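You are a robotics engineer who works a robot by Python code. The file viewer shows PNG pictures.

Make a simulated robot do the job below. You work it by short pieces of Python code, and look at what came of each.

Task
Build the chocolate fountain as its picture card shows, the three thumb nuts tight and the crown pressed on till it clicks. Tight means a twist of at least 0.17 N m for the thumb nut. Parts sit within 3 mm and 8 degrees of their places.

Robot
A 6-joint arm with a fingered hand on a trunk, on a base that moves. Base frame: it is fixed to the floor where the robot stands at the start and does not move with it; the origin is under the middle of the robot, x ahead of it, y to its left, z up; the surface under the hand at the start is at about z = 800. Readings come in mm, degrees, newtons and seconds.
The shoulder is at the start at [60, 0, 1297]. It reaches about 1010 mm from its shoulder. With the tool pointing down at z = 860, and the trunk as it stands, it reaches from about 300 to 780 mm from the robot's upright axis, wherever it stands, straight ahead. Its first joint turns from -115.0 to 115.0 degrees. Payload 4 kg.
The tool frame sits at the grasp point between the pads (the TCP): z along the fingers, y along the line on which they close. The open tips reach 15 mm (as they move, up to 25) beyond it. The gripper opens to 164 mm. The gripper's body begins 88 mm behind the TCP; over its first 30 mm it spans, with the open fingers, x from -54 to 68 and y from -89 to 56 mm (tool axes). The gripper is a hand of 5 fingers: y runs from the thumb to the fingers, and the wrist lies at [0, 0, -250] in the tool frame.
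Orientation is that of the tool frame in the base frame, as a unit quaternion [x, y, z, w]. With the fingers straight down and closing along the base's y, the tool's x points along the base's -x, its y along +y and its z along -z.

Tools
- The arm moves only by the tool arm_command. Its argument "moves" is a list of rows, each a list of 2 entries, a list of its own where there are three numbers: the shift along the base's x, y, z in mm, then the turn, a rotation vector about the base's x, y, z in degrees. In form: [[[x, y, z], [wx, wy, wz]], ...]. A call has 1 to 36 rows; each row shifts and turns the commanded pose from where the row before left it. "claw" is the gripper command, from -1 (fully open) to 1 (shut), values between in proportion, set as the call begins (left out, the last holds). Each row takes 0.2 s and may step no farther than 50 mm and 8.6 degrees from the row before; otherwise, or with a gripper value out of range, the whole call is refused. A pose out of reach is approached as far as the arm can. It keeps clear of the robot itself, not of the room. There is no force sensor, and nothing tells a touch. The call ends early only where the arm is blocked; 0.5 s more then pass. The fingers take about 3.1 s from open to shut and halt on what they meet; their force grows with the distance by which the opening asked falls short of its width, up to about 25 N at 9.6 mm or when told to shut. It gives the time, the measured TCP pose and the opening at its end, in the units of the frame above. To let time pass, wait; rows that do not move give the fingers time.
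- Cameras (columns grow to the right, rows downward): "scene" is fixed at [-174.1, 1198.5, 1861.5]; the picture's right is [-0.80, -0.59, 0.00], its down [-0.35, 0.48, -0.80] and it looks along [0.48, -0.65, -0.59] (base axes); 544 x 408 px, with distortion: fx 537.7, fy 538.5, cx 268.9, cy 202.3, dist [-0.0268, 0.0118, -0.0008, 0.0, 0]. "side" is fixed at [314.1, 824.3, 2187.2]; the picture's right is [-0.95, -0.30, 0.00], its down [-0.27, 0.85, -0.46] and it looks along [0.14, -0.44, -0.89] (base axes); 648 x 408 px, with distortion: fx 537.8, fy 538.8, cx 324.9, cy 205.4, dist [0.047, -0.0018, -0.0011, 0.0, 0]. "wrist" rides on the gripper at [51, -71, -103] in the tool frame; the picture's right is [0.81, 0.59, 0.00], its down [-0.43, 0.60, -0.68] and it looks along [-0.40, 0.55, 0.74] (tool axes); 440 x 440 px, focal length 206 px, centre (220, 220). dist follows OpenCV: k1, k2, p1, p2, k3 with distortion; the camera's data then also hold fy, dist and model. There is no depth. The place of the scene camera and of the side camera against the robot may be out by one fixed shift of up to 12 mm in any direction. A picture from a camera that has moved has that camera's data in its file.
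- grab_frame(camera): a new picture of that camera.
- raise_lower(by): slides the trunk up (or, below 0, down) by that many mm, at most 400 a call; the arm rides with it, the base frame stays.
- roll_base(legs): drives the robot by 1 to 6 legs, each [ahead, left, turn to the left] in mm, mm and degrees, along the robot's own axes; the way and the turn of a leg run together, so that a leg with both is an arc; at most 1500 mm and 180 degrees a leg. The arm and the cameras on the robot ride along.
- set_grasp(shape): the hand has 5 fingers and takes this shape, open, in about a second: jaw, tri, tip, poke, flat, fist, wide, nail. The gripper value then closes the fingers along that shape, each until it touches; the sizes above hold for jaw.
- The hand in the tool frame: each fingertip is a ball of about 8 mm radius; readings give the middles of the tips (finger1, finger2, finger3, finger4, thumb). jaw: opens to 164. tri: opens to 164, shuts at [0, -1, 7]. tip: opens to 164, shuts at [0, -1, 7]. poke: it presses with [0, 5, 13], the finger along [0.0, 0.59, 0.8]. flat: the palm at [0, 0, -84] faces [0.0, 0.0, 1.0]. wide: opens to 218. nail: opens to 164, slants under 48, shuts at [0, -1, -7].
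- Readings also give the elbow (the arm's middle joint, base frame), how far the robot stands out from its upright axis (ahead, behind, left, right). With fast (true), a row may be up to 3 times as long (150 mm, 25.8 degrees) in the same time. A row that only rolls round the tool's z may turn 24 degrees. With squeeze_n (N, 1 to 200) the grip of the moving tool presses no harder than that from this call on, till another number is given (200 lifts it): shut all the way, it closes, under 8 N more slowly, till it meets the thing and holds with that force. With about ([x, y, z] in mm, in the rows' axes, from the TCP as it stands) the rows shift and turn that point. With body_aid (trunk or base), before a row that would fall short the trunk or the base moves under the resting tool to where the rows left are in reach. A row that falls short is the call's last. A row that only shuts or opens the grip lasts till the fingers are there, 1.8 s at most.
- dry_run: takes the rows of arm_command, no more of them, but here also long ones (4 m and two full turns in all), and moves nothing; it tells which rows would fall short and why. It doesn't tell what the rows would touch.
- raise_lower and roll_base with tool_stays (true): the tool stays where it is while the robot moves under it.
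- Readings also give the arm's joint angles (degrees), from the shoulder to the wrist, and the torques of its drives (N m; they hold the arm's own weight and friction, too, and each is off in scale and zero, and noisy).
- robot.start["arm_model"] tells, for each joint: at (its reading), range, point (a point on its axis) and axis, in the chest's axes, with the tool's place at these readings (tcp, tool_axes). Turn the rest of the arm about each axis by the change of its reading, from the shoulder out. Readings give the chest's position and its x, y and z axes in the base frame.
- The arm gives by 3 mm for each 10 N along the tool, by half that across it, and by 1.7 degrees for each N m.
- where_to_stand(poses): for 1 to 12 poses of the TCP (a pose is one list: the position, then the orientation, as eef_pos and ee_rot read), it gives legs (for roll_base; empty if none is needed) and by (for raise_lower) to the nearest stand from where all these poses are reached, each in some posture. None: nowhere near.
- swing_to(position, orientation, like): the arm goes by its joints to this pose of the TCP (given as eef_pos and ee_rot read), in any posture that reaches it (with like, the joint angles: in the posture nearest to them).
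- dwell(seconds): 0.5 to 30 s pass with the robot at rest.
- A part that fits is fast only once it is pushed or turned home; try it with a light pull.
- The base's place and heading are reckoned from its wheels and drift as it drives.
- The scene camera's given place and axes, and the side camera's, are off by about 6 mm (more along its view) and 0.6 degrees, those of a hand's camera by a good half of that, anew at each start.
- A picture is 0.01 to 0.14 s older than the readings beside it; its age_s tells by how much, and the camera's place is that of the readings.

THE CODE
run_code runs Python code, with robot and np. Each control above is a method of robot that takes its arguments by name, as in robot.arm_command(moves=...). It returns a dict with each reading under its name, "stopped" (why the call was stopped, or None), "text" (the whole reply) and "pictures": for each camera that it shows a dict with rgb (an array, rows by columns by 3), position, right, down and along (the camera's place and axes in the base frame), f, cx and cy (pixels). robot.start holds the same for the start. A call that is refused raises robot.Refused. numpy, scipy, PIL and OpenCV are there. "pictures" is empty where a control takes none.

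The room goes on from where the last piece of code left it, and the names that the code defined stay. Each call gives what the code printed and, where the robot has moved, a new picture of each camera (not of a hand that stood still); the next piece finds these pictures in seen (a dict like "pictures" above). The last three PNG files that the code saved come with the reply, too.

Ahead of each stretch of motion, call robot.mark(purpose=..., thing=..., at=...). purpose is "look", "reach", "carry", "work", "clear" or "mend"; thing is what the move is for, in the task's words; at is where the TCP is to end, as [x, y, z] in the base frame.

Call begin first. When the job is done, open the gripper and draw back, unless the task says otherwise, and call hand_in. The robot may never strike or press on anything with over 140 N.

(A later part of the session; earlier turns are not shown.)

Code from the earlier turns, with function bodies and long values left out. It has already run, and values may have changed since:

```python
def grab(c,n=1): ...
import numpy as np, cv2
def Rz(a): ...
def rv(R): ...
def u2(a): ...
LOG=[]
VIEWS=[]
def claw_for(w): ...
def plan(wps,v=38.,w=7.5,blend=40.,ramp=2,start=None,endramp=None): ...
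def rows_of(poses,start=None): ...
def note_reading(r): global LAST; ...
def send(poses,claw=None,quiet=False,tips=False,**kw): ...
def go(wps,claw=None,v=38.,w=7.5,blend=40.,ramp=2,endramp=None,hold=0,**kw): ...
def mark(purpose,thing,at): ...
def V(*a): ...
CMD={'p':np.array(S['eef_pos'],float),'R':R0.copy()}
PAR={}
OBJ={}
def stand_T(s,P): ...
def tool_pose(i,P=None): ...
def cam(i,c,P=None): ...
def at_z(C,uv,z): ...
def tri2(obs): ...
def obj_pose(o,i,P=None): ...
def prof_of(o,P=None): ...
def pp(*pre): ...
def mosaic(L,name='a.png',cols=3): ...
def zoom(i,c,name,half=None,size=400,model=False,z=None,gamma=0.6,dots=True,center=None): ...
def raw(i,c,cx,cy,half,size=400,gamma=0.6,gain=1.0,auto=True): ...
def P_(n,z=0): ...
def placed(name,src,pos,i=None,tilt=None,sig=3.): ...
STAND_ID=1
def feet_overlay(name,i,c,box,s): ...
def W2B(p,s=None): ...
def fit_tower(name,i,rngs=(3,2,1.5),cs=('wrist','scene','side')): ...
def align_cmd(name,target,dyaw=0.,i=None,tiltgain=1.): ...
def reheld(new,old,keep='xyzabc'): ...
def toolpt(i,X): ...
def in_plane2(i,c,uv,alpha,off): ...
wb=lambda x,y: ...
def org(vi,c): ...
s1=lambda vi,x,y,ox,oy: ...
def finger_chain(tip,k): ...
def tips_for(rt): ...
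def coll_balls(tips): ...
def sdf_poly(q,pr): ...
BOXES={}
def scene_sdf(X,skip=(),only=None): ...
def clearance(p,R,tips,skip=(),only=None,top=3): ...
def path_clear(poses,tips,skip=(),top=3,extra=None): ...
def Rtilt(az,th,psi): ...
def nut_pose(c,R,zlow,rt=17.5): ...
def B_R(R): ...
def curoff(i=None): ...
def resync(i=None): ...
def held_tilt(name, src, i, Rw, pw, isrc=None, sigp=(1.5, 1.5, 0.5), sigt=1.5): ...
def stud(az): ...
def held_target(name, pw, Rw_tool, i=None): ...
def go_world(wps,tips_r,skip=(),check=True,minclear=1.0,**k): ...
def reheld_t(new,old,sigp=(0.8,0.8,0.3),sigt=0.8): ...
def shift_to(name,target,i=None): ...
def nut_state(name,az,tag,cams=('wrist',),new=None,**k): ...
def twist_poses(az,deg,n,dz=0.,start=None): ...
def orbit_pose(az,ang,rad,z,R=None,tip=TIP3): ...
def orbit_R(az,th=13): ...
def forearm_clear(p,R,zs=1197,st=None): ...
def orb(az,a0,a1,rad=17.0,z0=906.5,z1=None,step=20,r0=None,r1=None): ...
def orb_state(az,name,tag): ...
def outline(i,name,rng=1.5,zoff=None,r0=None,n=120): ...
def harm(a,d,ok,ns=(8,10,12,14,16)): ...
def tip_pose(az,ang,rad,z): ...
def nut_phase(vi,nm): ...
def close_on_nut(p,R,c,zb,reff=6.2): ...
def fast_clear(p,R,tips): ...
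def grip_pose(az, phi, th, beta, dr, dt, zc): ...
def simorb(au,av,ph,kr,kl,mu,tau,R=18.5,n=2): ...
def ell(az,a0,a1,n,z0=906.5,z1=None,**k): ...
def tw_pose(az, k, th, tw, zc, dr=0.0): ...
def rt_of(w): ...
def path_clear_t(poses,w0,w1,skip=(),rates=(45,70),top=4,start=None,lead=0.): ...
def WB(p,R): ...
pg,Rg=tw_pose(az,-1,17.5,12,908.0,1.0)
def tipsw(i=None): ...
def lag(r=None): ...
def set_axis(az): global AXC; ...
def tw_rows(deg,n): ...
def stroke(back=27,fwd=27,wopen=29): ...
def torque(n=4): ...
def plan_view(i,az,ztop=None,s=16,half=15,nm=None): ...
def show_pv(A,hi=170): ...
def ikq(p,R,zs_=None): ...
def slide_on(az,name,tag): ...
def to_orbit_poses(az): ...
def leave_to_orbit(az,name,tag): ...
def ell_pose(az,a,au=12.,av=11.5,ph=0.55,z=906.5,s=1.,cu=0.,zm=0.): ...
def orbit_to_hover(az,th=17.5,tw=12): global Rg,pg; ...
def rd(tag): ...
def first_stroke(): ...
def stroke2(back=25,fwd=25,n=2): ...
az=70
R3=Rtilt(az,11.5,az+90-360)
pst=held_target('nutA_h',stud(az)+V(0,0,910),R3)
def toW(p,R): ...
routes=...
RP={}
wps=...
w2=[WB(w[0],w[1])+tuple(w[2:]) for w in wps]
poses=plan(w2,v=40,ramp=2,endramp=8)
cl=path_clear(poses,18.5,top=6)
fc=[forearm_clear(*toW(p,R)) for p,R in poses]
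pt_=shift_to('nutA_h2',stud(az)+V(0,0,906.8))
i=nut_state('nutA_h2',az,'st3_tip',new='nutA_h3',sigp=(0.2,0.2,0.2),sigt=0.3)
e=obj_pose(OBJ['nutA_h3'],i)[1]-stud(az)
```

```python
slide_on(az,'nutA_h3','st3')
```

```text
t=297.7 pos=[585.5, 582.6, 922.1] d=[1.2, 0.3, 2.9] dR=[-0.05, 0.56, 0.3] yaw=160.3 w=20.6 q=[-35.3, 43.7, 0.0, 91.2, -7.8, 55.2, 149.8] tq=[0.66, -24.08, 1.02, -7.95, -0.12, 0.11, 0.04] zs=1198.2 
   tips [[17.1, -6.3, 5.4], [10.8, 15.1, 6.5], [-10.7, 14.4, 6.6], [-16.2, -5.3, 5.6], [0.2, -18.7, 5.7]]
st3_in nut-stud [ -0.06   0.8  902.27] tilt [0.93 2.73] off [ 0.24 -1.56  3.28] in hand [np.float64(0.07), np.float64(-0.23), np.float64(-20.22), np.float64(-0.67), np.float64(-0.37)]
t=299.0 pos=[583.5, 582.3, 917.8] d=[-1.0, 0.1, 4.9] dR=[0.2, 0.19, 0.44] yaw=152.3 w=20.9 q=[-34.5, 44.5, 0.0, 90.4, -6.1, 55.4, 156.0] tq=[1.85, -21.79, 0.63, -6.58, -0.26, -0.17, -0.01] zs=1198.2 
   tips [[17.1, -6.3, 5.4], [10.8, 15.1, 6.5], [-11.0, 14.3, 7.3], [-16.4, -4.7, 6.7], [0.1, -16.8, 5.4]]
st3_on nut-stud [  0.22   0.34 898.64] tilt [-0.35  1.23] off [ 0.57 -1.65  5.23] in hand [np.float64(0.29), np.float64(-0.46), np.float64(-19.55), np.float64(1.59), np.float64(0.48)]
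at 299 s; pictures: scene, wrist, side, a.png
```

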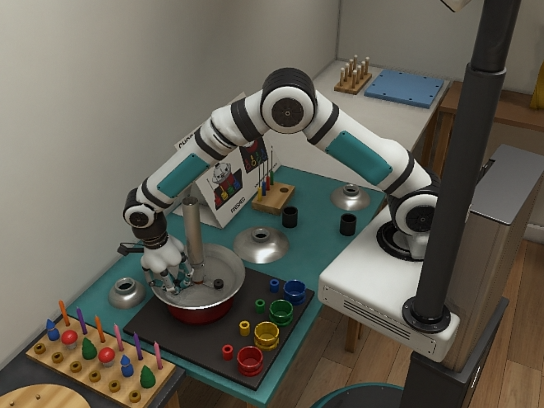

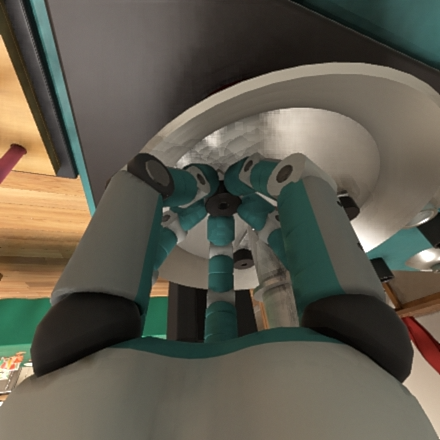

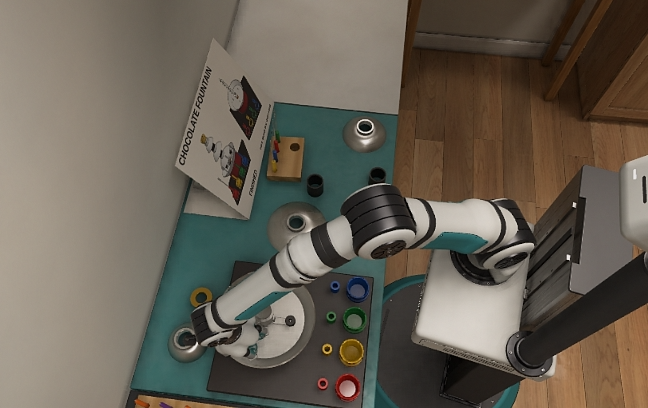

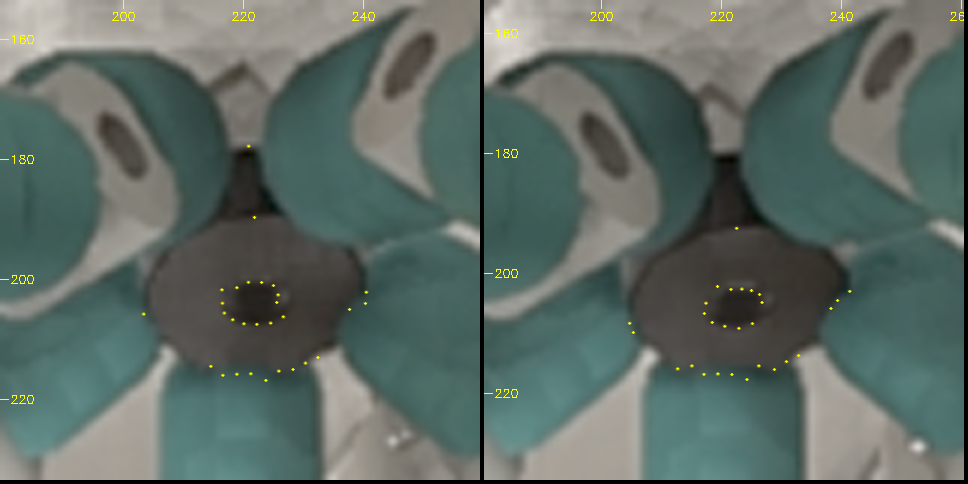

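```python
placed('nut3_0','nutA_h3b',[*stud(az)[:2],898.0],i=len(VIEWS),sig=0.3)
OBJ['nutA_h3b']['v1']=len(VIEWS)
OFFo=V(0.2,-1.0,1.2); NUT='nut3'
print('forearm',[forearm_clear(orbit_pose(az,a_,14,906),orbit_R(az)) for a_ in range(0,360,60)],[forearm_clear(*tw_pose(az,-1,17.5,t_,907,1)) for t_ in (12,0,-14)])
leave_to_orbit(az,'nut3','st3_orb0')
```

```text
forearm [28.1, 35.0, 33.7, 24.0, 15.6, 18.7] [47.2, 43.3, 37.7]
4 16 [(2.8, 'basin', 'f2dist', 15, 164), (10.0, 'foot1', 'f3dist', 15, 164), (12.0, 'tower2', 'f2mid', 0, 48), (30.2, 'aug2', 'f2prox', 0, 48), (34.8, 'seal2', 'f3dist', 15, 164), (41.8, 'shaft', 'f2dist', 0, 48)]
t=304.9 pos=[590.9, 659.1, 936.0] d=[0.2, -1.8, 2.6] dR=[-0.26, 0.2, 0.24] yaw=-163.2 w=163.8 q=[-35.2, 37.9, 0.0, 99.5, 13.7, 32.9, 98.1] tq=[0.79, -22.35, 0.36, -7.97, 0.16, -0.22, -0.07] zs=1198.2 
   tips [[85.3, -27.6, 7.1], [53.2, 73.0, 6.1], [-53.4, 73.0, 6.5], [-86.4, -27.6, 6.1], [0.3, -90.0, 7.1]]
st3_orb0 nut z 898.24 +- 0.3 tip r 22.4 ang -174.0 z 909.7 off [ 1.22 -2.7   2.6 ] tip3 [-53.4, 73.0, 6.5]
at 305 s; pictures: scene, wrist, side, a.png
```

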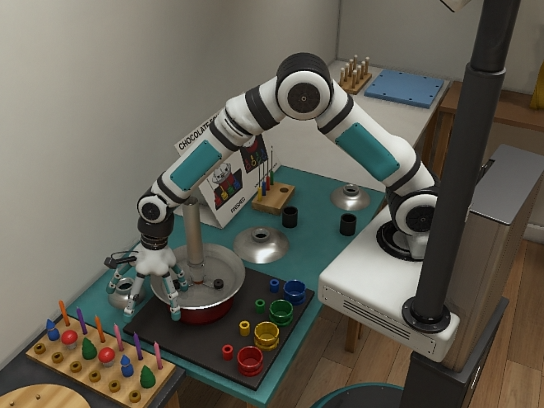

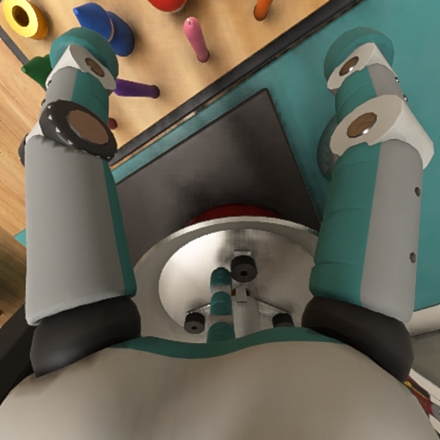

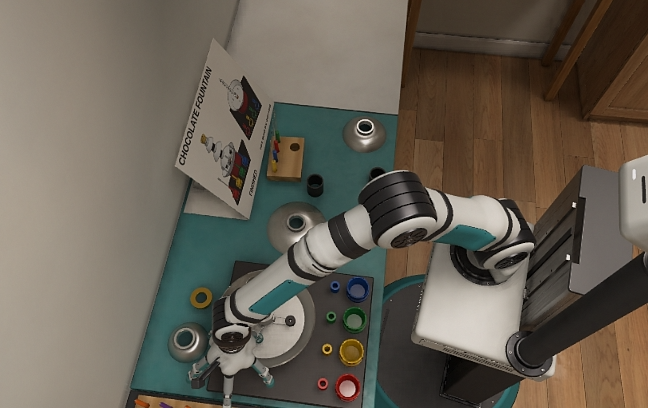

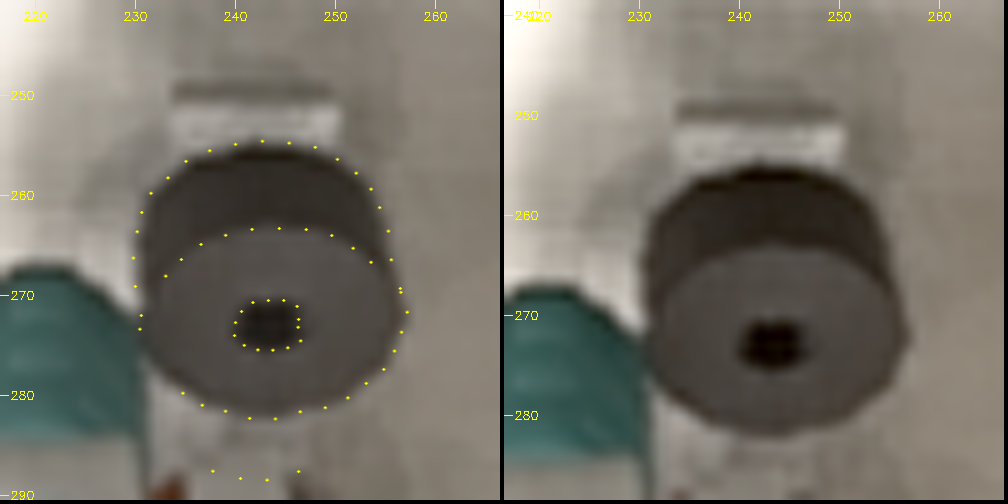

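```python
i=len(VIEWS)-1
for c in ('scene','side'): VIEWS[i][c]=grab(c,6)
mosaic([raw(i,'scene',125,330,70,700,gamma=0.8),raw(i,'wrist',150,70,70,700,gamma=0.8),raw(i,'side',190,360,48,700,gamma=0.8)],'a.png',3)
print(tri2([(cam(i,'scene'),(156.5,341)),(cam(i,'wrist'),(191,19))]) )
Rt,pt=tool_pose(i); print(np.round(np.array(LAST['fingertips'])@Rt.T+pt))
for z in (860,880,900,920): print(z,[np.round(at_z(cam(i,'scene'),uv,z)[:2]).tolist() for uv in ((156.5,341),(136,333),(117,325),(97,316),(79,308),(62,301))])
```

```text
(array([598.98, 759.64, 860.09]), [[-37.6, -1.1], [-6.0, 20.7]])
[[666. 708. 945.]
 [663. 605. 924.]
 [562. 577. 910.]
 [501. 663. 924.]
 [566. 745. 945.]]
860 [[526.0, 709.0], [583.0, 721.0], [638.0, 732.0], [700.0, 743.0], [757.0, 753.0], [811.0, 764.0]]
880 [[512.0, 719.0], [567.0, 731.0], [622.0, 742.0], [682.0, 752.0], [738.0, 762.0], [791.0, 773.0]]
900 [[498.0, 729.0], [552.0, 741.0], [605.0, 751.0], [664.0, 761.0], [719.0, 771.0], [771.0, 782.0]]
920 [[484.0, 739.0], [537.0, 751.0], [589.0, 761.0], [647.0, 771.0], [701.0, 780.0], [751.0, 791.0]]
at 305 s; pictures: none, as the robot has not moved
```

```python
mosaic([raw(i,'scene',120,335,50,800,gamma=0.8),raw(i,'wrist',190,70,85,800,gamma=0.8)],'b.png',2)
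for us in ((156.5,341),(136,333),(117,325),(97,316)):
    for uw in ((191,19),(105,86),(265,0)):
        X,res=tri2([(cam(i,'scene'),us),(cam(i,'wrist'),uw)]); print(us,uw,np.round(X),res)
```

```text
(156.5, 341) (191, 19) [599. 760. 860.] [[-37.6, -1.1], [-6.0, 20.7]]
(156.5, 341) (105, 86) [532. 748. 877.] [[-15.4, 5.0], [0.3, 7.8]]
(156.5, 341) (265, 0) [644. 750. 861.] [[-47.0, -12.8], [-16.5, 27.2]]
(136, 333) (191, 19) [604. 758. 880.] [[-19.5, -0.1], [-3.0, 12.2]]
(136, 333) (105, 86) [548. 746. 907.] [[-0.8, 0.3], [0.0, 0.5]]
(136, 333) (265, 0) [648. 752. 866.] [[-28.9, -6.5], [-9.7, 17.8]]
(117, 325) (191, 19) [608. 756. 902.] [[-2.6, 0.0], [-0.4, 1.9]]
(117, 325) (105, 86) [562. 743. 936.] [[12.6, -4.2], [-0.9, -9.8]]
(117, 325) (265, 0) [651. 753. 878.] [[-11.7, -2.1], [-3.9, 7.9]]
(97, 316) (191, 19) [612. 753. 929.] [[15.3, -0.6], [2.5, -14.0]]
(97, 316) (105, 86) [578. 740. 968.] [[26.7, -8.9], [-3.6, -29.1]]
(97, 316) (265, 0) [651. 753. 898.] [[7.0, 1.0], [2.4, -5.4]]
at 305 s; pictures: b.png
```

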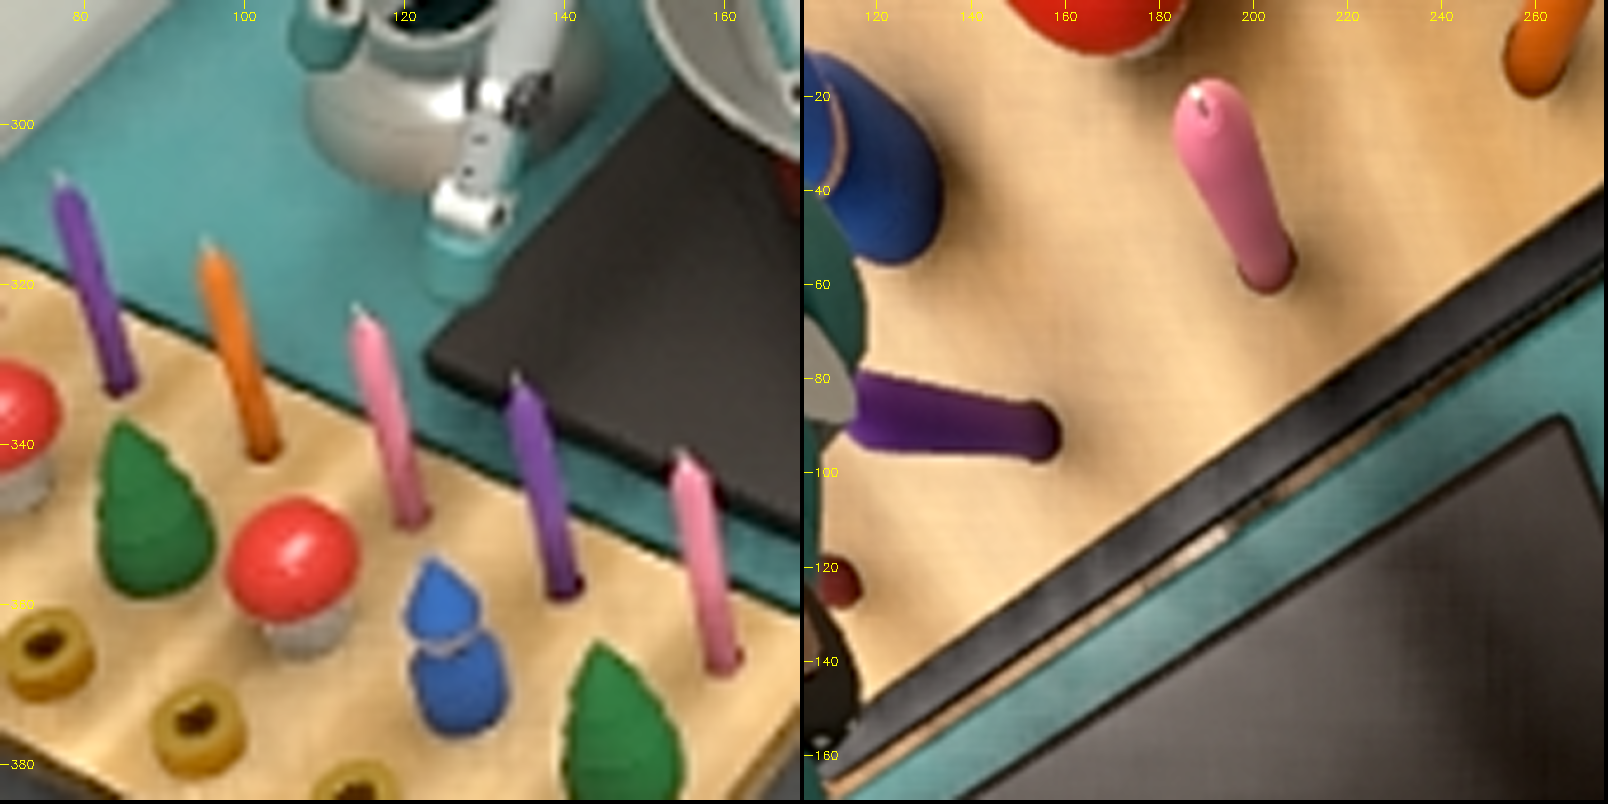

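```python
BOXES['candles']=(V(640,795,855),Rz(10),V(175,42,56))
OFFo=V(0.6,-1.8,1.2)
kw=dict(au=12.4,av=11.9,cu=1.5,zm=0.8)
poses=[ell_pose(az,45,z=907,s=1.7,**kw)]+ell(az,40,1150,35,907,906.0,**kw)
mark('work','thumb nut',poses[-1][0])
r=send(poses,tips=True)
a,b=orb_state(az,'nut3','st3_orb1'); L=[a]
z1=PAR[f'nut3_{len(VIEWS)-1}.z']
if z1<897.3:
    poses=ell(az,70,1150,36,906.0,905.2,**kw)
    mark('work','thumb nut',poses[-1][0])
    r=send(poses,tips=True)
    a,b=orb_state(az,'nut3','st3_orb2'); L.append(a)
mosaic(L,'a.png',2)
```

```text
t=312.6 pos=[600.8, 664.8, 933.4] d=[-2.3, -1.6, 1.8] dR=[-0.5, 0.31, -0.01] yaw=-163.5 w=163.8 q=[-35.1, 39.6, 0.0, 96.7, 13.0, 34.1, 99.0] tq=[0.98, -23.45, 0.64, -9.82, -0.06, -1.12, -0.22] zs=1197.7 
   tips [[85.3, -27.6, 7.1], [53.2, 73.0, 6.1], [-57.1, 69.4, 6.4], [-86.4, -27.6, 6.1], [0.3, -90.0, 7.1]]
st3_orb1 nut z 895.97 +- 0.3 tip r 17.6 ang 161.0 z 908.4 off [-0.66 -2.76  2.58] tip3 [-57.1, 69.4, 6.4]
t=320.4 pos=[600.4, 666.1, 932.9] d=[-2.7, -0.3, 2.1] dR=[-0.5, 0.31, -0.01] yaw=-163.5 w=163.8 q=[-35.1, 39.6, 0.0, 96.8, 13.1, 33.9, 98.8] tq=[1.44, -23.18, 0.71, -9.49, -0.14, -1.07, -0.2] zs=1197.7 
   tips [[85.3, -27.6, 7.1], [53.2, 73.0, 6.1], [-56.0, 67.9, 7.0], [-86.4, -27.6, 6.1], [0.3, -90.0, 7.1]]
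st3_orb2 nut z 894.36 +- 0.29 tip r 18.2 ang 156.0 z 907.1 off [-1.46 -2.59  2.31] tip3 [-56.0, 67.9, 7.0]
at 320 s; pictures: scene, wrist, side, a.png
```

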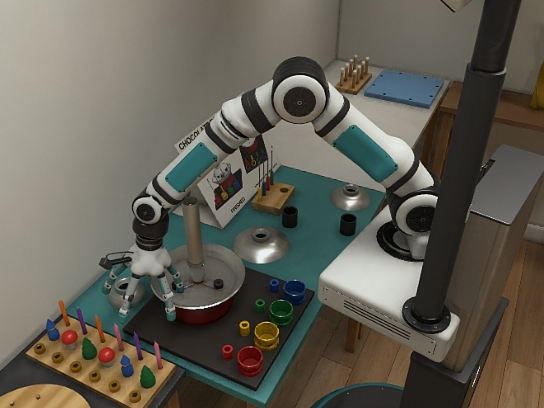

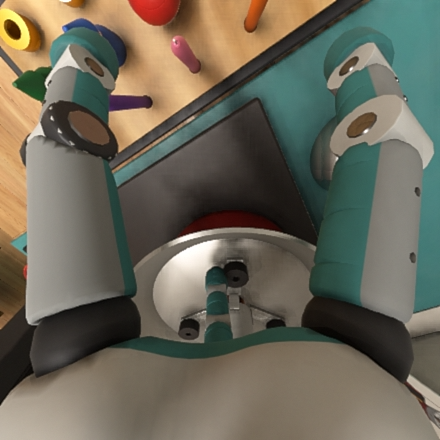

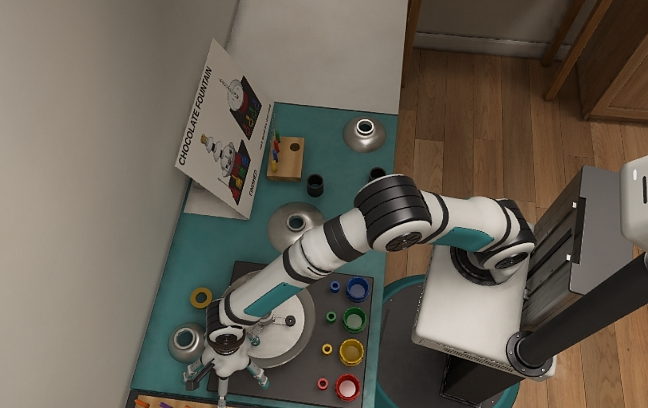

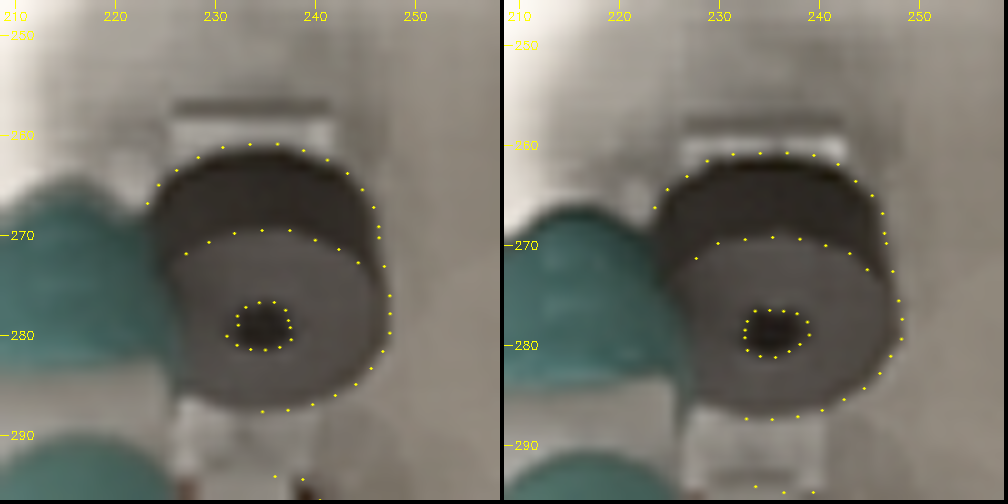

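```python
poses=ell(az,70,490,15,905.2,904.8,**kw)
mark('work','thumb nut',poses[-1][0])
r=send(poses,tips=True)
a,b=orb_state(az,'nut3','st3_orb3'); mosaic([a,b],'a.png',2)
```

```text
t=323.9 pos=[608.2, 673.5, 933.3] d=[-0.1, -0.9, 2.1] dR=[-0.26, 0.2, 0.24] yaw=-163.2 w=163.7 q=[-35.4, 40.6, 0.0, 94.8, 12.9, 34.6, 99.1] tq=[1.05, -23.8, 0.88, -8.16, 0.2, -0.29, -0.03] zs=1197.4 
   tips [[85.3, -27.6, 7.1], [53.2, 73.0, 6.1], [-50.4, 65.9, 9.1], [-86.4, -27.6, 6.1], [0.3, -90.0, 7.1]]
st3_orb3 nut z 894.4 +- 0.32 tip r 20.0 ang 100.0 z 907.1 off [ 1.26 -2.31  3.22] tip3 [-50.4, 65.9, 9.1]
at 324 s; pictures: scene, wrist, side, a.png
```

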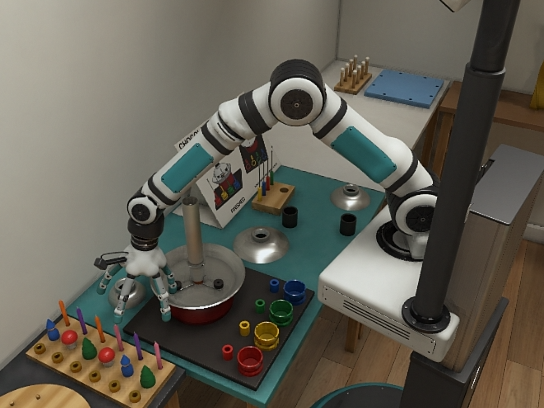

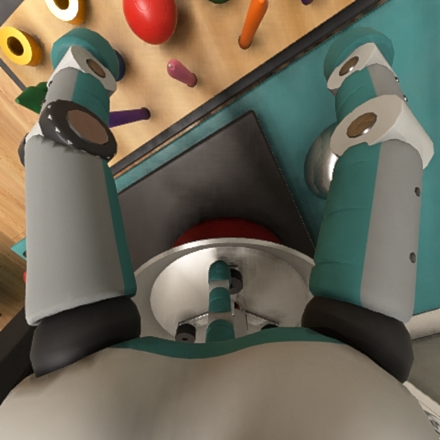

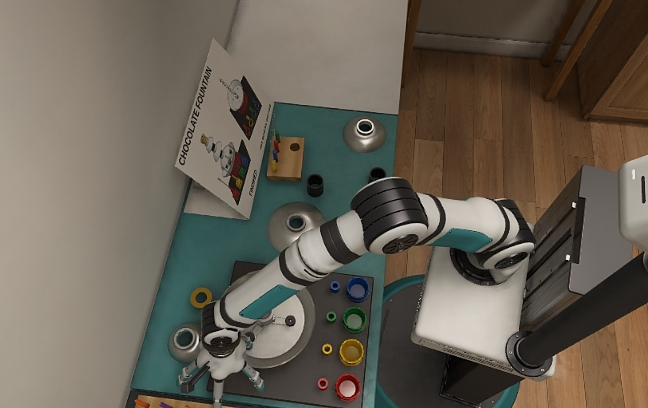

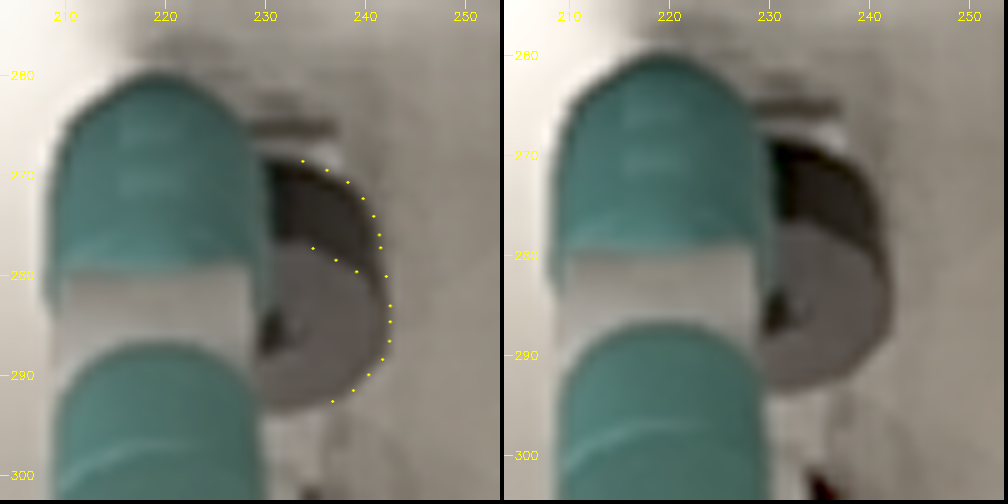

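```python
poses=orbit_to_hover(az)
print([forearm_clear(*toW(p,R)) for p,R in poses])
mark('reach','thumb nut',poses[-1][0])
r=send(poses,claw_for(31),tips=True)
a,b=orb_state(az,'nut3','st3_hover2'); 
i=len(VIEWS)-1; Rt,pt=tool_pose(i); print('err',pt-(pg-Rg[:,2]*13),rv(Rt@Rg.T))
mosaic([a,show_pv(plan_view(i,az,nm=f'nut3_{i}'))],'a.png',2)
print(LAST['text'])
```

```text
16 [(4.8, 'tower2', 'f3mid', 13, 31), (5.5, 'nut3_104', 'f1dist', 13, 31), (8.9, 'basin', 'f5mid', 13, 31), (16.6, 'foot1', 'f5dist', 13, 31)]
[(1.8, 'nut3_104', 'f3dist', 0, 155), (10.3, 'basin', 'f3dist', 0, 155), (10.5, 'foot1', 'f3dist', 0, 155), (23.8, 'candles', 'f5dist', 0, 150)]
[39.8, 45.4, 51.9, 60.8, 68.9, 76.1, 82.1, 85.8, 85.0, 82.7, 79.7, 76.5, 72.9, 67.3, 60.2, 56.8]
t=327.6 pos=[585.2, 585.4, 929.0] d=[-0.0, -0.3, 2.6] dR=[-0.23, 0.32, 0.32] yaw=172.3 w=31.1 q=[-37.9, 45.3, 0.0, 87.9, -13.8, 60.4, 143.9] tq=[0.66, -24.33, 0.4, -7.91, -0.2, 0.34, -0.05] zs=1197.4 
   tips [[23.2, -7.1, 6.5], [14.5, 19.1, 7.0], [-14.2, 18.9, 5.1], [-22.0, -6.5, 6.4], [-0.1, -24.0, 7.0]]
st3_hover2 nut z 894.07 +- 0.22 tip r 19.4 ang -140.0 z 930.9 off [ 0.88 -1.65  3.52] tip3 [-14.2, 18.9, 5.1]
err [ 0.88 -1.65  3.52] [-0.16  0.24  0.17]
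t: 327.6
eef_pos: [585.2, 585.4, 929.0]
ee_rot: [0.986, -0.067, -0.013, 0.154]
grip_width: 31.1
shape: jaw
fingertips: [[23.2, -7.1, 6.5], [14.5, 19.1, 7.0], [-14.2, 18.9, 5.1], [-22.0, -6.5, 6.4], [-0.1, -24.0, 7.0]]
joint angles: [-37.9, 45.3, 0.0, 87.9, -13.8, 60.4, 143.9]
joint torques: [0.66, -24.33, 0.4, -7.91, -0.2, 0.34, -0.05]
elbow: [342.7, 462.9, 1417.7]
joints allow a turn about the tool's z of: [20.0, -310.0]
trunk travel left (down, up): [-726.0, 264.0]
robot x, y, heading: [63.0, 288.0, -0.1]
stands out: [611.0, 331.0, 435.0, 308.0]
chest position: [61.5, 293.5, 1197.4]
chest axes: [[1.0, -0.0031, -0.0015], [0.0031, 1.0, -0.0023], [0.0015, 0.0023, 1.0]]
at 328 s; pictures: scene, wrist, side, a.png
```

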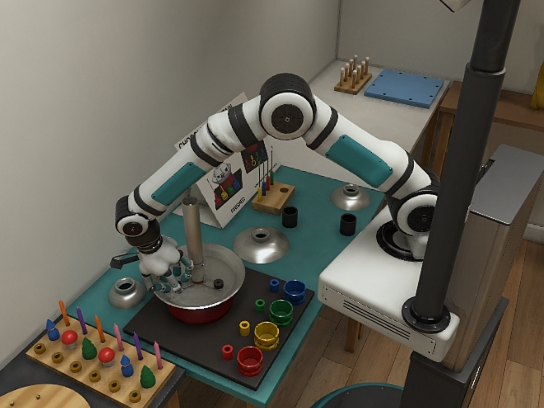

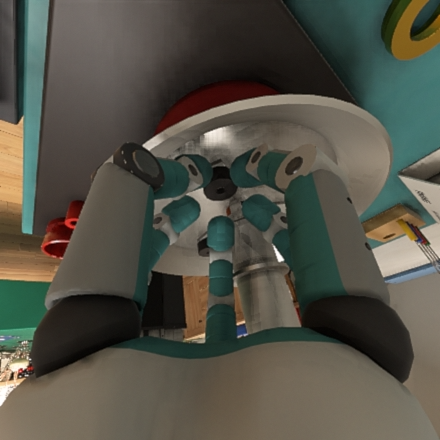

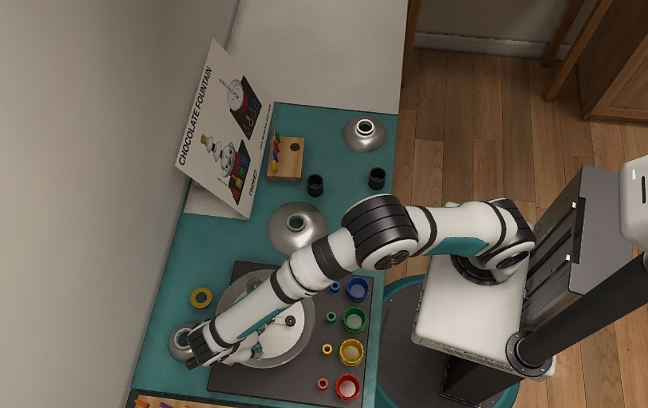

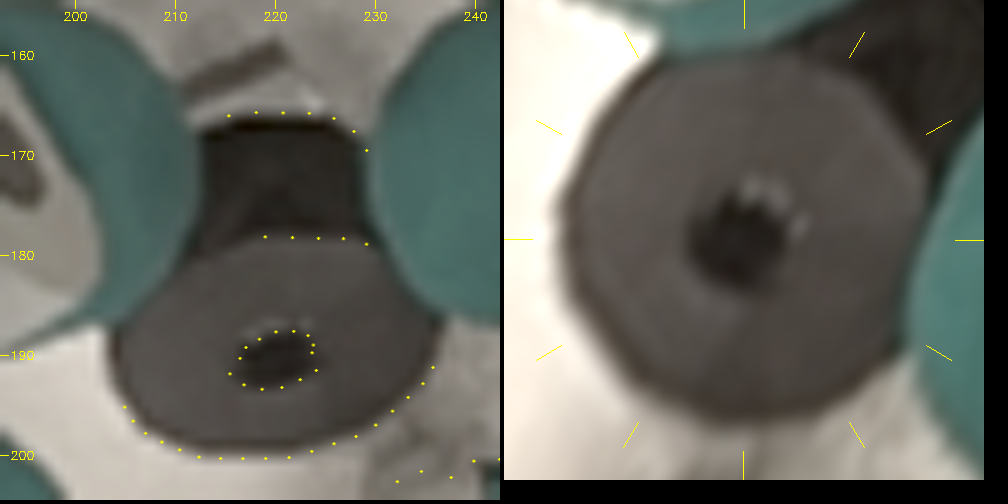

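```python
L=first_stroke()
if LAST['joint torques'][6]<0.22: L+=stroke2(24,24)
else: torque(2)
mosaic(L,'a.png',2)
```

```text
low t 328.7 w 30.9 tq [-0.07, -0.06, 0.0] lag (array([ 1. , -1.2,  0.9, -1.5,  0. ]), np.float64(-0.2)) d [-1.2 -0.2  3.8]
low nut z 894.1 +- 0.2 tip r 21.5 ang -139.0 z 916.6 off [ 0.93 -1.07  5.11] tip3 [-14.2, 18.9, 5.1]
err [0.05 0.58 1.7 ]
end t 330.8 w 19.0 tq [-0.42, 1.66, 0.14] lag (array([-3.2, -9.4, -4.5,  4.9,  0. ]), np.float64(-2.4)) d [0.3 0.2 2.5]
end nut z 894.13 +- 0.2 tip r 16.3 ang -158.0 z 911.5 off [ 0.92 -0.93  2.72] tip3 [-9.5, 15.5, 6.8]
[[16.3, -6.0, 906.0], [17.9, -71.9, 911.5], [16.3, -158.5, 911.5], [16.2, 119.4, 906.2], [16.4, 57.9, 902.9]]
open t 333.0 w 29.2 tq [0.31, -0.12, -0.05] lag (array([ 1.6, -0. , -1.5, -0.7, -0.5]), np.float64(-0.2)) d [ 1.1 -0.8  4.2]
open nut z 894.1 +- 0.2 tip r 21.0 ang -134.0 z 914.1 off [ 1.33 -2.1   4.36] tip3 [-12.7, 18.5, 6.8]
end t 335.1 w 18.7 tq [-1.14, 1.11, 0.24] lag (array([-10.1,  -7.5,  -4.4,  -4.3,   0.8]), np.float64(-5.1)) d [0.4 2.5 1.9]
end nut z 894.2 +- 0.2 tip r 16.5 ang -162.0 z 911.5 off [0.45 0.01 2.39] tip3 [-9.6, 15.6, 6.4]
[[17.0, 3.7, 905.2], [18.2, -74.5, 911.8], [16.5, -162.3, 911.5], [16.2, 125.9, 907.5], [16.2, 60.6, 903.4]]
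J7 [0.24 0.27 0.25] mean [  3.63 -25.58   0.78  -6.84  -1.11   1.29   0.25] lag (array([-7.1, -2. ,  4.9, -2.7,  0.8]), np.float64(-1.2))
at 336 s; pictures: scene, wrist, side, a.png
```

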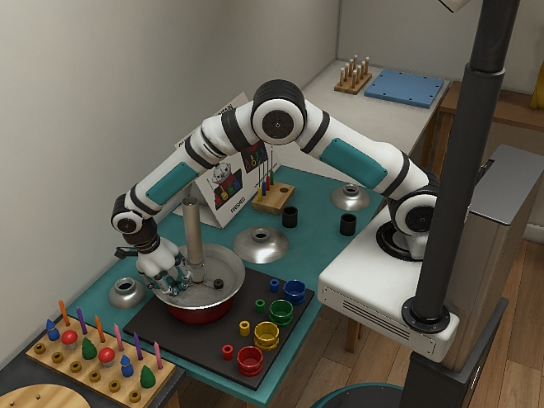

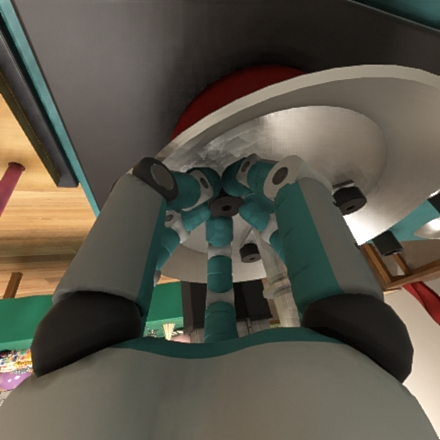

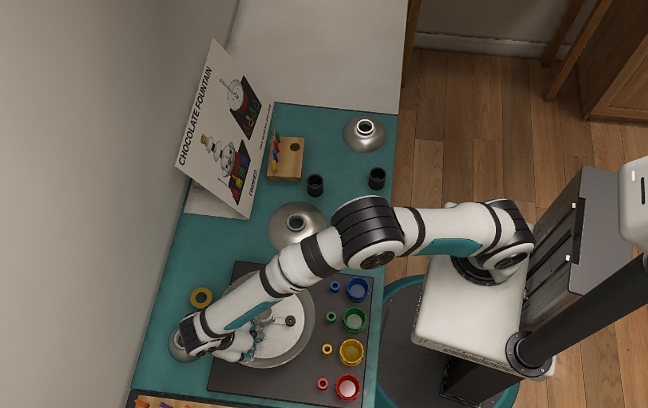

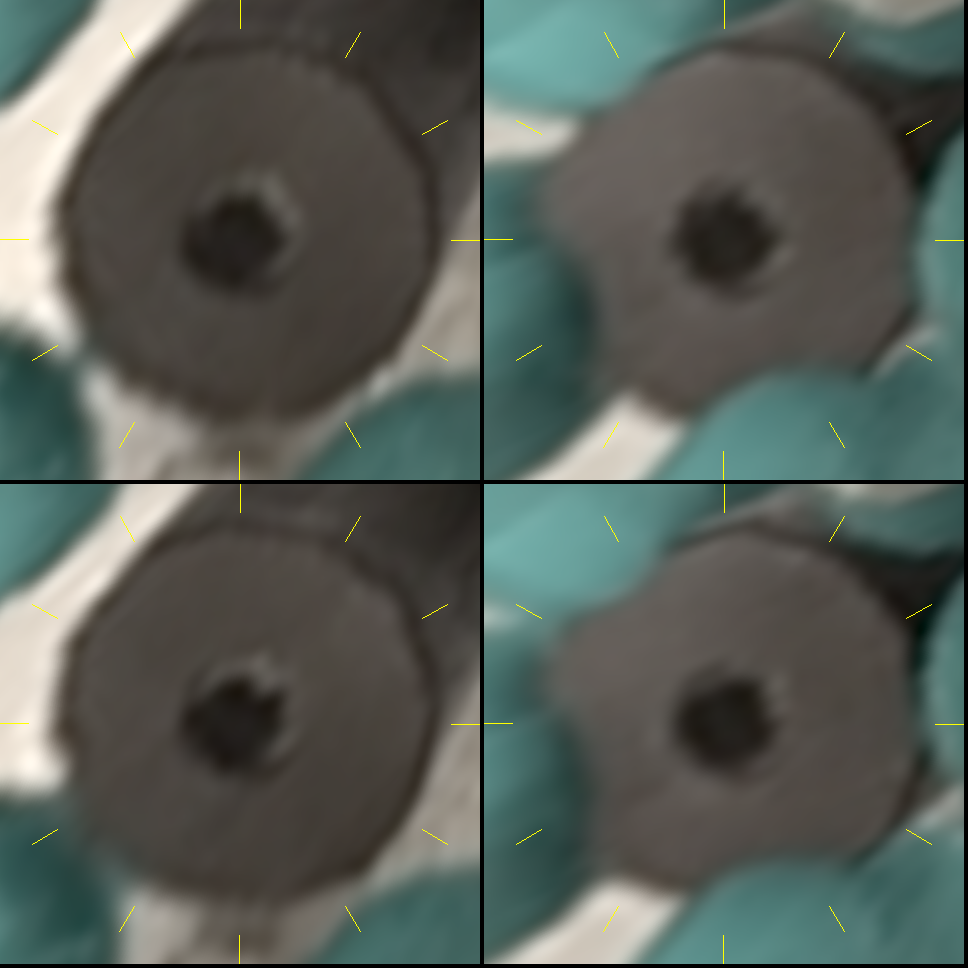

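```python
L=stroke2(23,22,n=2); L.append(rd('end2')); mosaic(L,'a.png',3)
```

```text
open t 338.4 w 26.9 tq [-0.19, 0.24, -0.04] lag (array([-1.1, -0.7,  2.5, -1.6,  0. ]), np.float64(-0.2)) d [0.9 0.2 3. ]
open nut z 894.12 +- 0.2 tip r 20.4 ang -140.0 z 913.3 off [ 1.86 -1.62  3.44] tip3 [-14.0, 17.6, 6.5]
end t 340.3 w 20.6 tq [-0.61, 1.03, 0.27] lag (array([-17.3, -14.3, -11.6,  -7. ,  -0.4]), np.float64(-10.1)) d [ 1.7 -0.4  2.6]
end nut z 894.23 +- 0.2 tip r 17.3 ang -149.0 z 913.2 off [ 1.44 -0.86  2.72] tip3 [-8.3, 18.3, 5.9]
[[16.2, 9.5, 906.1], [17.6, -63.6, 911.1], [17.3, -148.8, 913.2], [16.0, 130.5, 906.7], [16.2, 58.1, 904.4]]
J7 [0.27 0.33 0.38] mean [  2.47 -24.4    0.68  -6.82  -0.31   0.98   0.33] lag (array([-4.1, -6.6, -4.9,  5.2, -0.4]), np.float64(-2.2))
end2 t 341.3 w 20.4 tq [-0.05, 0.93, 0.38] lag (array([-4.1, -6.6, -4.9,  5.2, -0.4]), np.float64(-2.2)) d [0.5 0.3 3.1]
end2 nut z 894.11 +- 0.2 tip r 18.3 ang -154.0 z 912.6 off [ 2.09 -1.26  2.65] tip3 [-11.0, 18.2, 6.4]
at 341 s; pictures: scene, wrist, side, a.png
```

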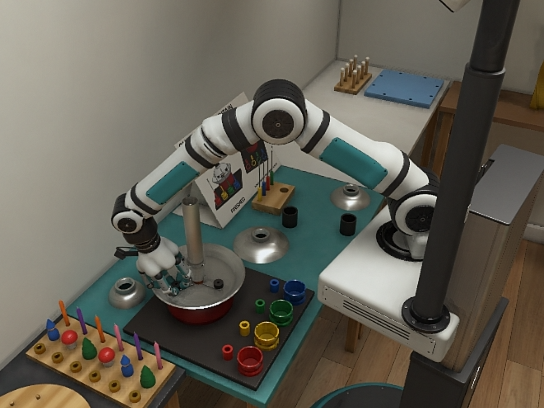

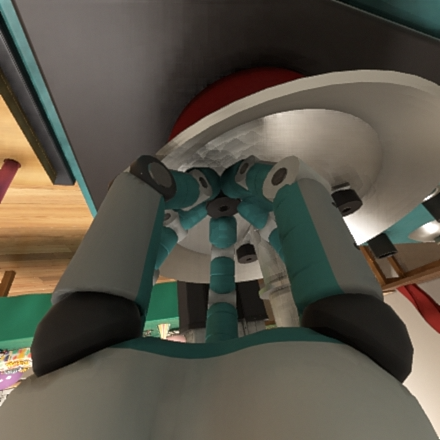

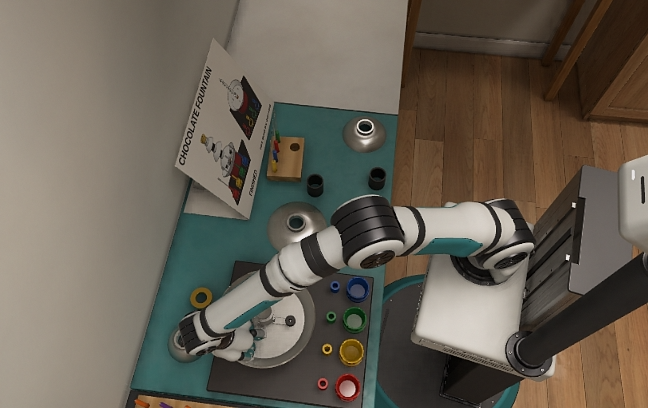

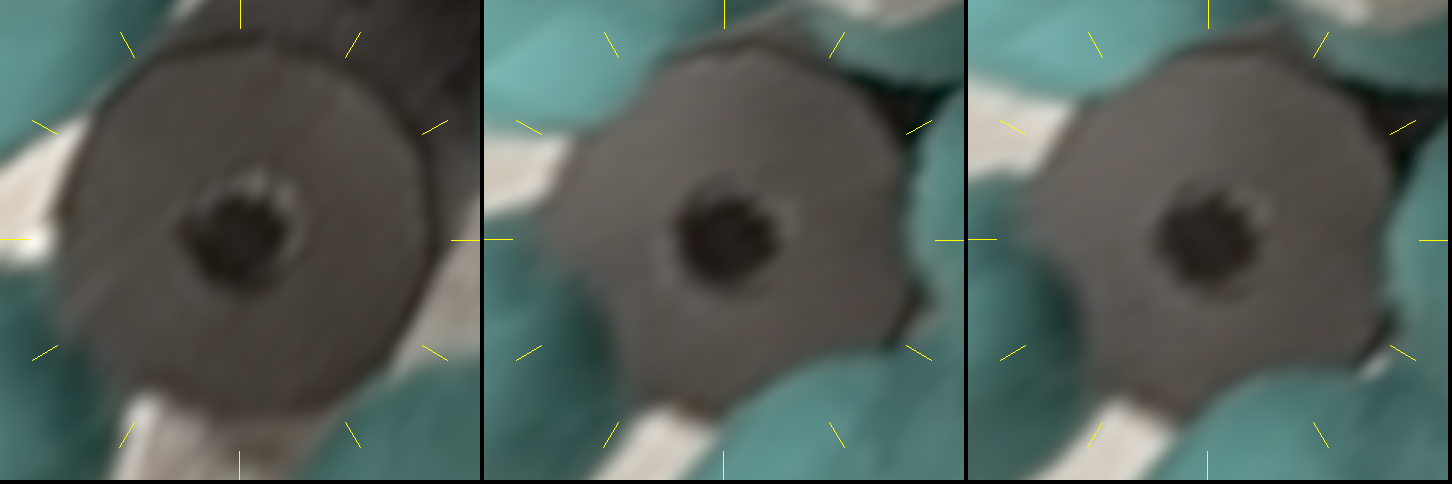

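```python
D=[]
for a_,b_ in zip(LOG[:-1],LOG[1:]):
    dq=b_['joint angles'][6]-a_['joint angles'][6]
    if abs(dq)>5 and b_['t']<330 and not (b_['t']>196 and b_['grip_width']<27.5) and not (156<b_['t']<192): D.append((np.sign(dq),b_['joint torques'][6]))
D=np.array(D); print('after +',D[D[:,0]>0,1].mean().round(3),(D[:,0]>0).sum(),'after -',D[D[:,0]<0,1].mean().round(3),(D[:,0]<0).sum(),'sd',D[:,1].std().round(3))
i=len(VIEWS)-1; Rc=stand_T(STAND_ID,PAR)[0]@CMD['R']; pc=tool_pose(i)[1]
pg,Rg=tw_pose(-50,-1,17.5,12,908.0,1.0); Fw=P_('F')
wps=[(pc-45*Rc[:,2],Rc,12),(Fw+135*u2(55)+V(0,0,985),Rtilt(50,10,-185),30),(Fw+172*u2(25)+V(0,0,990),Rtilt(25,8,-125),30),(Fw+175*u2(-5)+V(0,0,990),Rtilt(-5,8,-65),30),(Fw+145*u2(-33)+V(0,0,985),Rtilt(-30,12,0),30),(pg-55*Rg[:,2]+10*u2(-50),Rg,15),(pg-Rg[:,2]*13,Rg)]
w2=[WB(w[0],w[1])+tuple(w[2:]) for w in wps]
poses=plan(w2,v=30,w=8.4,ramp=2,endramp=2)
cl=path_clear(poses[1:],23.,top=6); print(len(poses),cl)
print([clearance(*toW(p,R),23.,top=1)[0] for p,R in poses[::2]])
print([ikq(*toW(p,R)) for p,R in poses[::4]], min(forearm_clear(*toW(p,R)) for p,R in poses))
```

```text
after + 0.009 14 after - -0.002 20 sd 0.058
37 [(4.7, 'tower2', 'f3mid', 35), (5.5, 'nut3_112', 'f1dist', 0), (6.1, 'nut1_73', 'f1dist', 35), (6.6, 'basin', 'f5mid', 0), (16.7, 'foot1', 'f5dist', 0), (17.0, 'foot0', 'f5dist', 35)]
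[(2.2, 'nut3_112', 'f2dist'), (25.6, 'basin', 'f5dist'), (44.9, 'basin', 'f1dist'), (56.9, 'basin', 'f2dist'), (60.3, 'basin', 'f4dist'), (63.0, 'basin', 'f4dist'), (66.1, 'basin', 'f4dist'), (66.1, 'wall', 'wrist'), (65.6, 'wall', 'wrist'), (64.9, 'wall', 'wrist'), (50.6, 'tower2', 'cam'), (62.1, 'tower2', 'cam'), (61.5, 'basin', 'f1dist'), (59.2, 'basin', 'f1dist'), (53.8, 'basin', 'f3dist'), (45.0, 'basin', 'f4dist'), (35.0, 'basin', 'f5dist'), (20.0, 'tower2', 'f3mid'), (4.7, 'tower2', 'f3mid')]
[[-35.0, 49.0, 0.0, 83.0, -7.0, 65.0, 162.0], [-35.0, 49.0, 0.0, 74.0, -4.0, 69.0, 139.0], [-31.0, 52.0, 0.0, 66.0, -2.0, 71.0, 102.0], [-27.0, 56.0, 0.0, 58.0, 0.0, 74.0, 63.0], [-22.0, 54.0, 0.0, 61.0, 2.0, 72.0, 25.0], [-18.0, 51.0, 0.0, 67.0, 4.0, 70.0, -14.0], [-15.0, 46.0, 0.0, 76.0, 7.0, 65.0, -52.0], [-12.0, 42.0, 0.0, 84.0, 10.0, 63.0, -89.0], [-12.0, 39.0, 0.0, 92.0, 14.0, 60.0, -126.0], [-14.0, 41.0, 0.0, 97.0, 17.0, 54.0, -139.0]] 45.0
at 341 s; pictures: none, as the robot has not moved
```

```python
for pre in ('Tier','tier','Sp','sp','Crown','crown'): pp(pre)
for n in ('tierL','sp1','crown'): print(n,prof_of(OBJ[n]))
print([(k,v['tag']) for k,v in enumerate(VIEWS)][:60])
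mosaic([raw(0,'side',215,130,65,900,gamma=0.9),raw(0,'scene',228,165,55,900,gamma=0.9)],'a.png',2)
```

```text
Tier .ro=26.03(0.02) .ri=20.67(0.03) .h=42.20(0.06) .hs=27.07(3.00) .rS=52.04(0.04) .rM=68.72(0.06) .rL=85.54(0.04)
tier S.x=750.54(0.11) S.y=615.74(0.11) M.x=492.75(0.17) M.y=-139.46(0.15) L.x=589.12(0.09) L.y=229.11(0.09)
Sp .ro=24.01(0.03) .ri=20.49(0.04) .h=51.71(0.06)
sp 1.x=577.86(0.11) 1.y=95.18(0.11) 2.x=411.55(0.13) 2.y=18.83(0.13)
Crown .ro=27.97(0.02) .ri=14.83(0.03) .h=22.28(0.07)
crown .x=759.42(0.09) .y=502.73(0.10)
tierL [[20.67  0.  ]
 [85.54  0.  ]
 [85.54  1.5 ]
 [52.5  19.  ]
 [26.03 27.07]
 [26.03 42.2 ]
 [20.67 42.2 ]]
sp1 [[20.49  0.  ]
 [24.01  0.  ]
 [24.01 51.71]
 [20.49 51.71]]
crown [[14.83  0.  ]
 [27.97  0.  ]
 [27.97 22.28]
 [14.83 22.28]]
[(0, 'start'), (1, 'cupB_hover'), (2, 'cupB_down'), (3, 'cupB_grip'), (4, 'ringB_hover'), (5, 'ringB_down'), (6, 'ringB_open'), (7, 'cupG_hover'), (8, 'ringG_hover'), (9, 'ringG_open'), (10, 'cupY_hover'), (11, 'ringY_hover'), (12, 'ringY_open'), (13, 'cupR_hover'), (14, 'ringR_hover'), (15, 'ringR_open'), (16, 'seal_hover'), (17, 'seal_low'), (18, 'seal_grip'), (19, 'seal_lift'), (20, 'shaft_hover'), (21, 'shaft_near'), (22, 'shaft_on'), (23, 'seal_down'), (24, 'seal_done'), (25, 'aug_hover'), (26, 'aug_low'), (27, 'aug_grip'), (28, 'aug_up'), (29, 'aug_over'), (30, 'aug_near'), (31, 'aug_down'), (32, 'aug_done'), (33, 'stand1'), (34, 'tower_hover'), (35, 'tower_grip'), (36, 'tower_over'), (37, 'tower_in'), (38, 'tower_near'), (39, 'tower_near2'), (40, 'tower_down'), (41, 'nutC_hover'), (42, 'nutC_low'), (43, 'nutC_grip'), (44, 'nutC_lift'), (45, 'st1_hover'), (46, 'st1_near'), (47, 'st1_touch'), (48, 'st1_touch2'), (49, 'st1_touch3'), (50, 'st1_tw'), (51, 'st1_off'), (52, 'st1_orb0'), (53, 'st1_orb1'),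 (54, 'st1_orb2'), (55, 'st1_top0'), (56, 'st1_top1'), (57, 'st1_orb3'), (58, 'st1_orb4'), (59, 'st1_orb5')]
at 341 s; pictures: a.png
```

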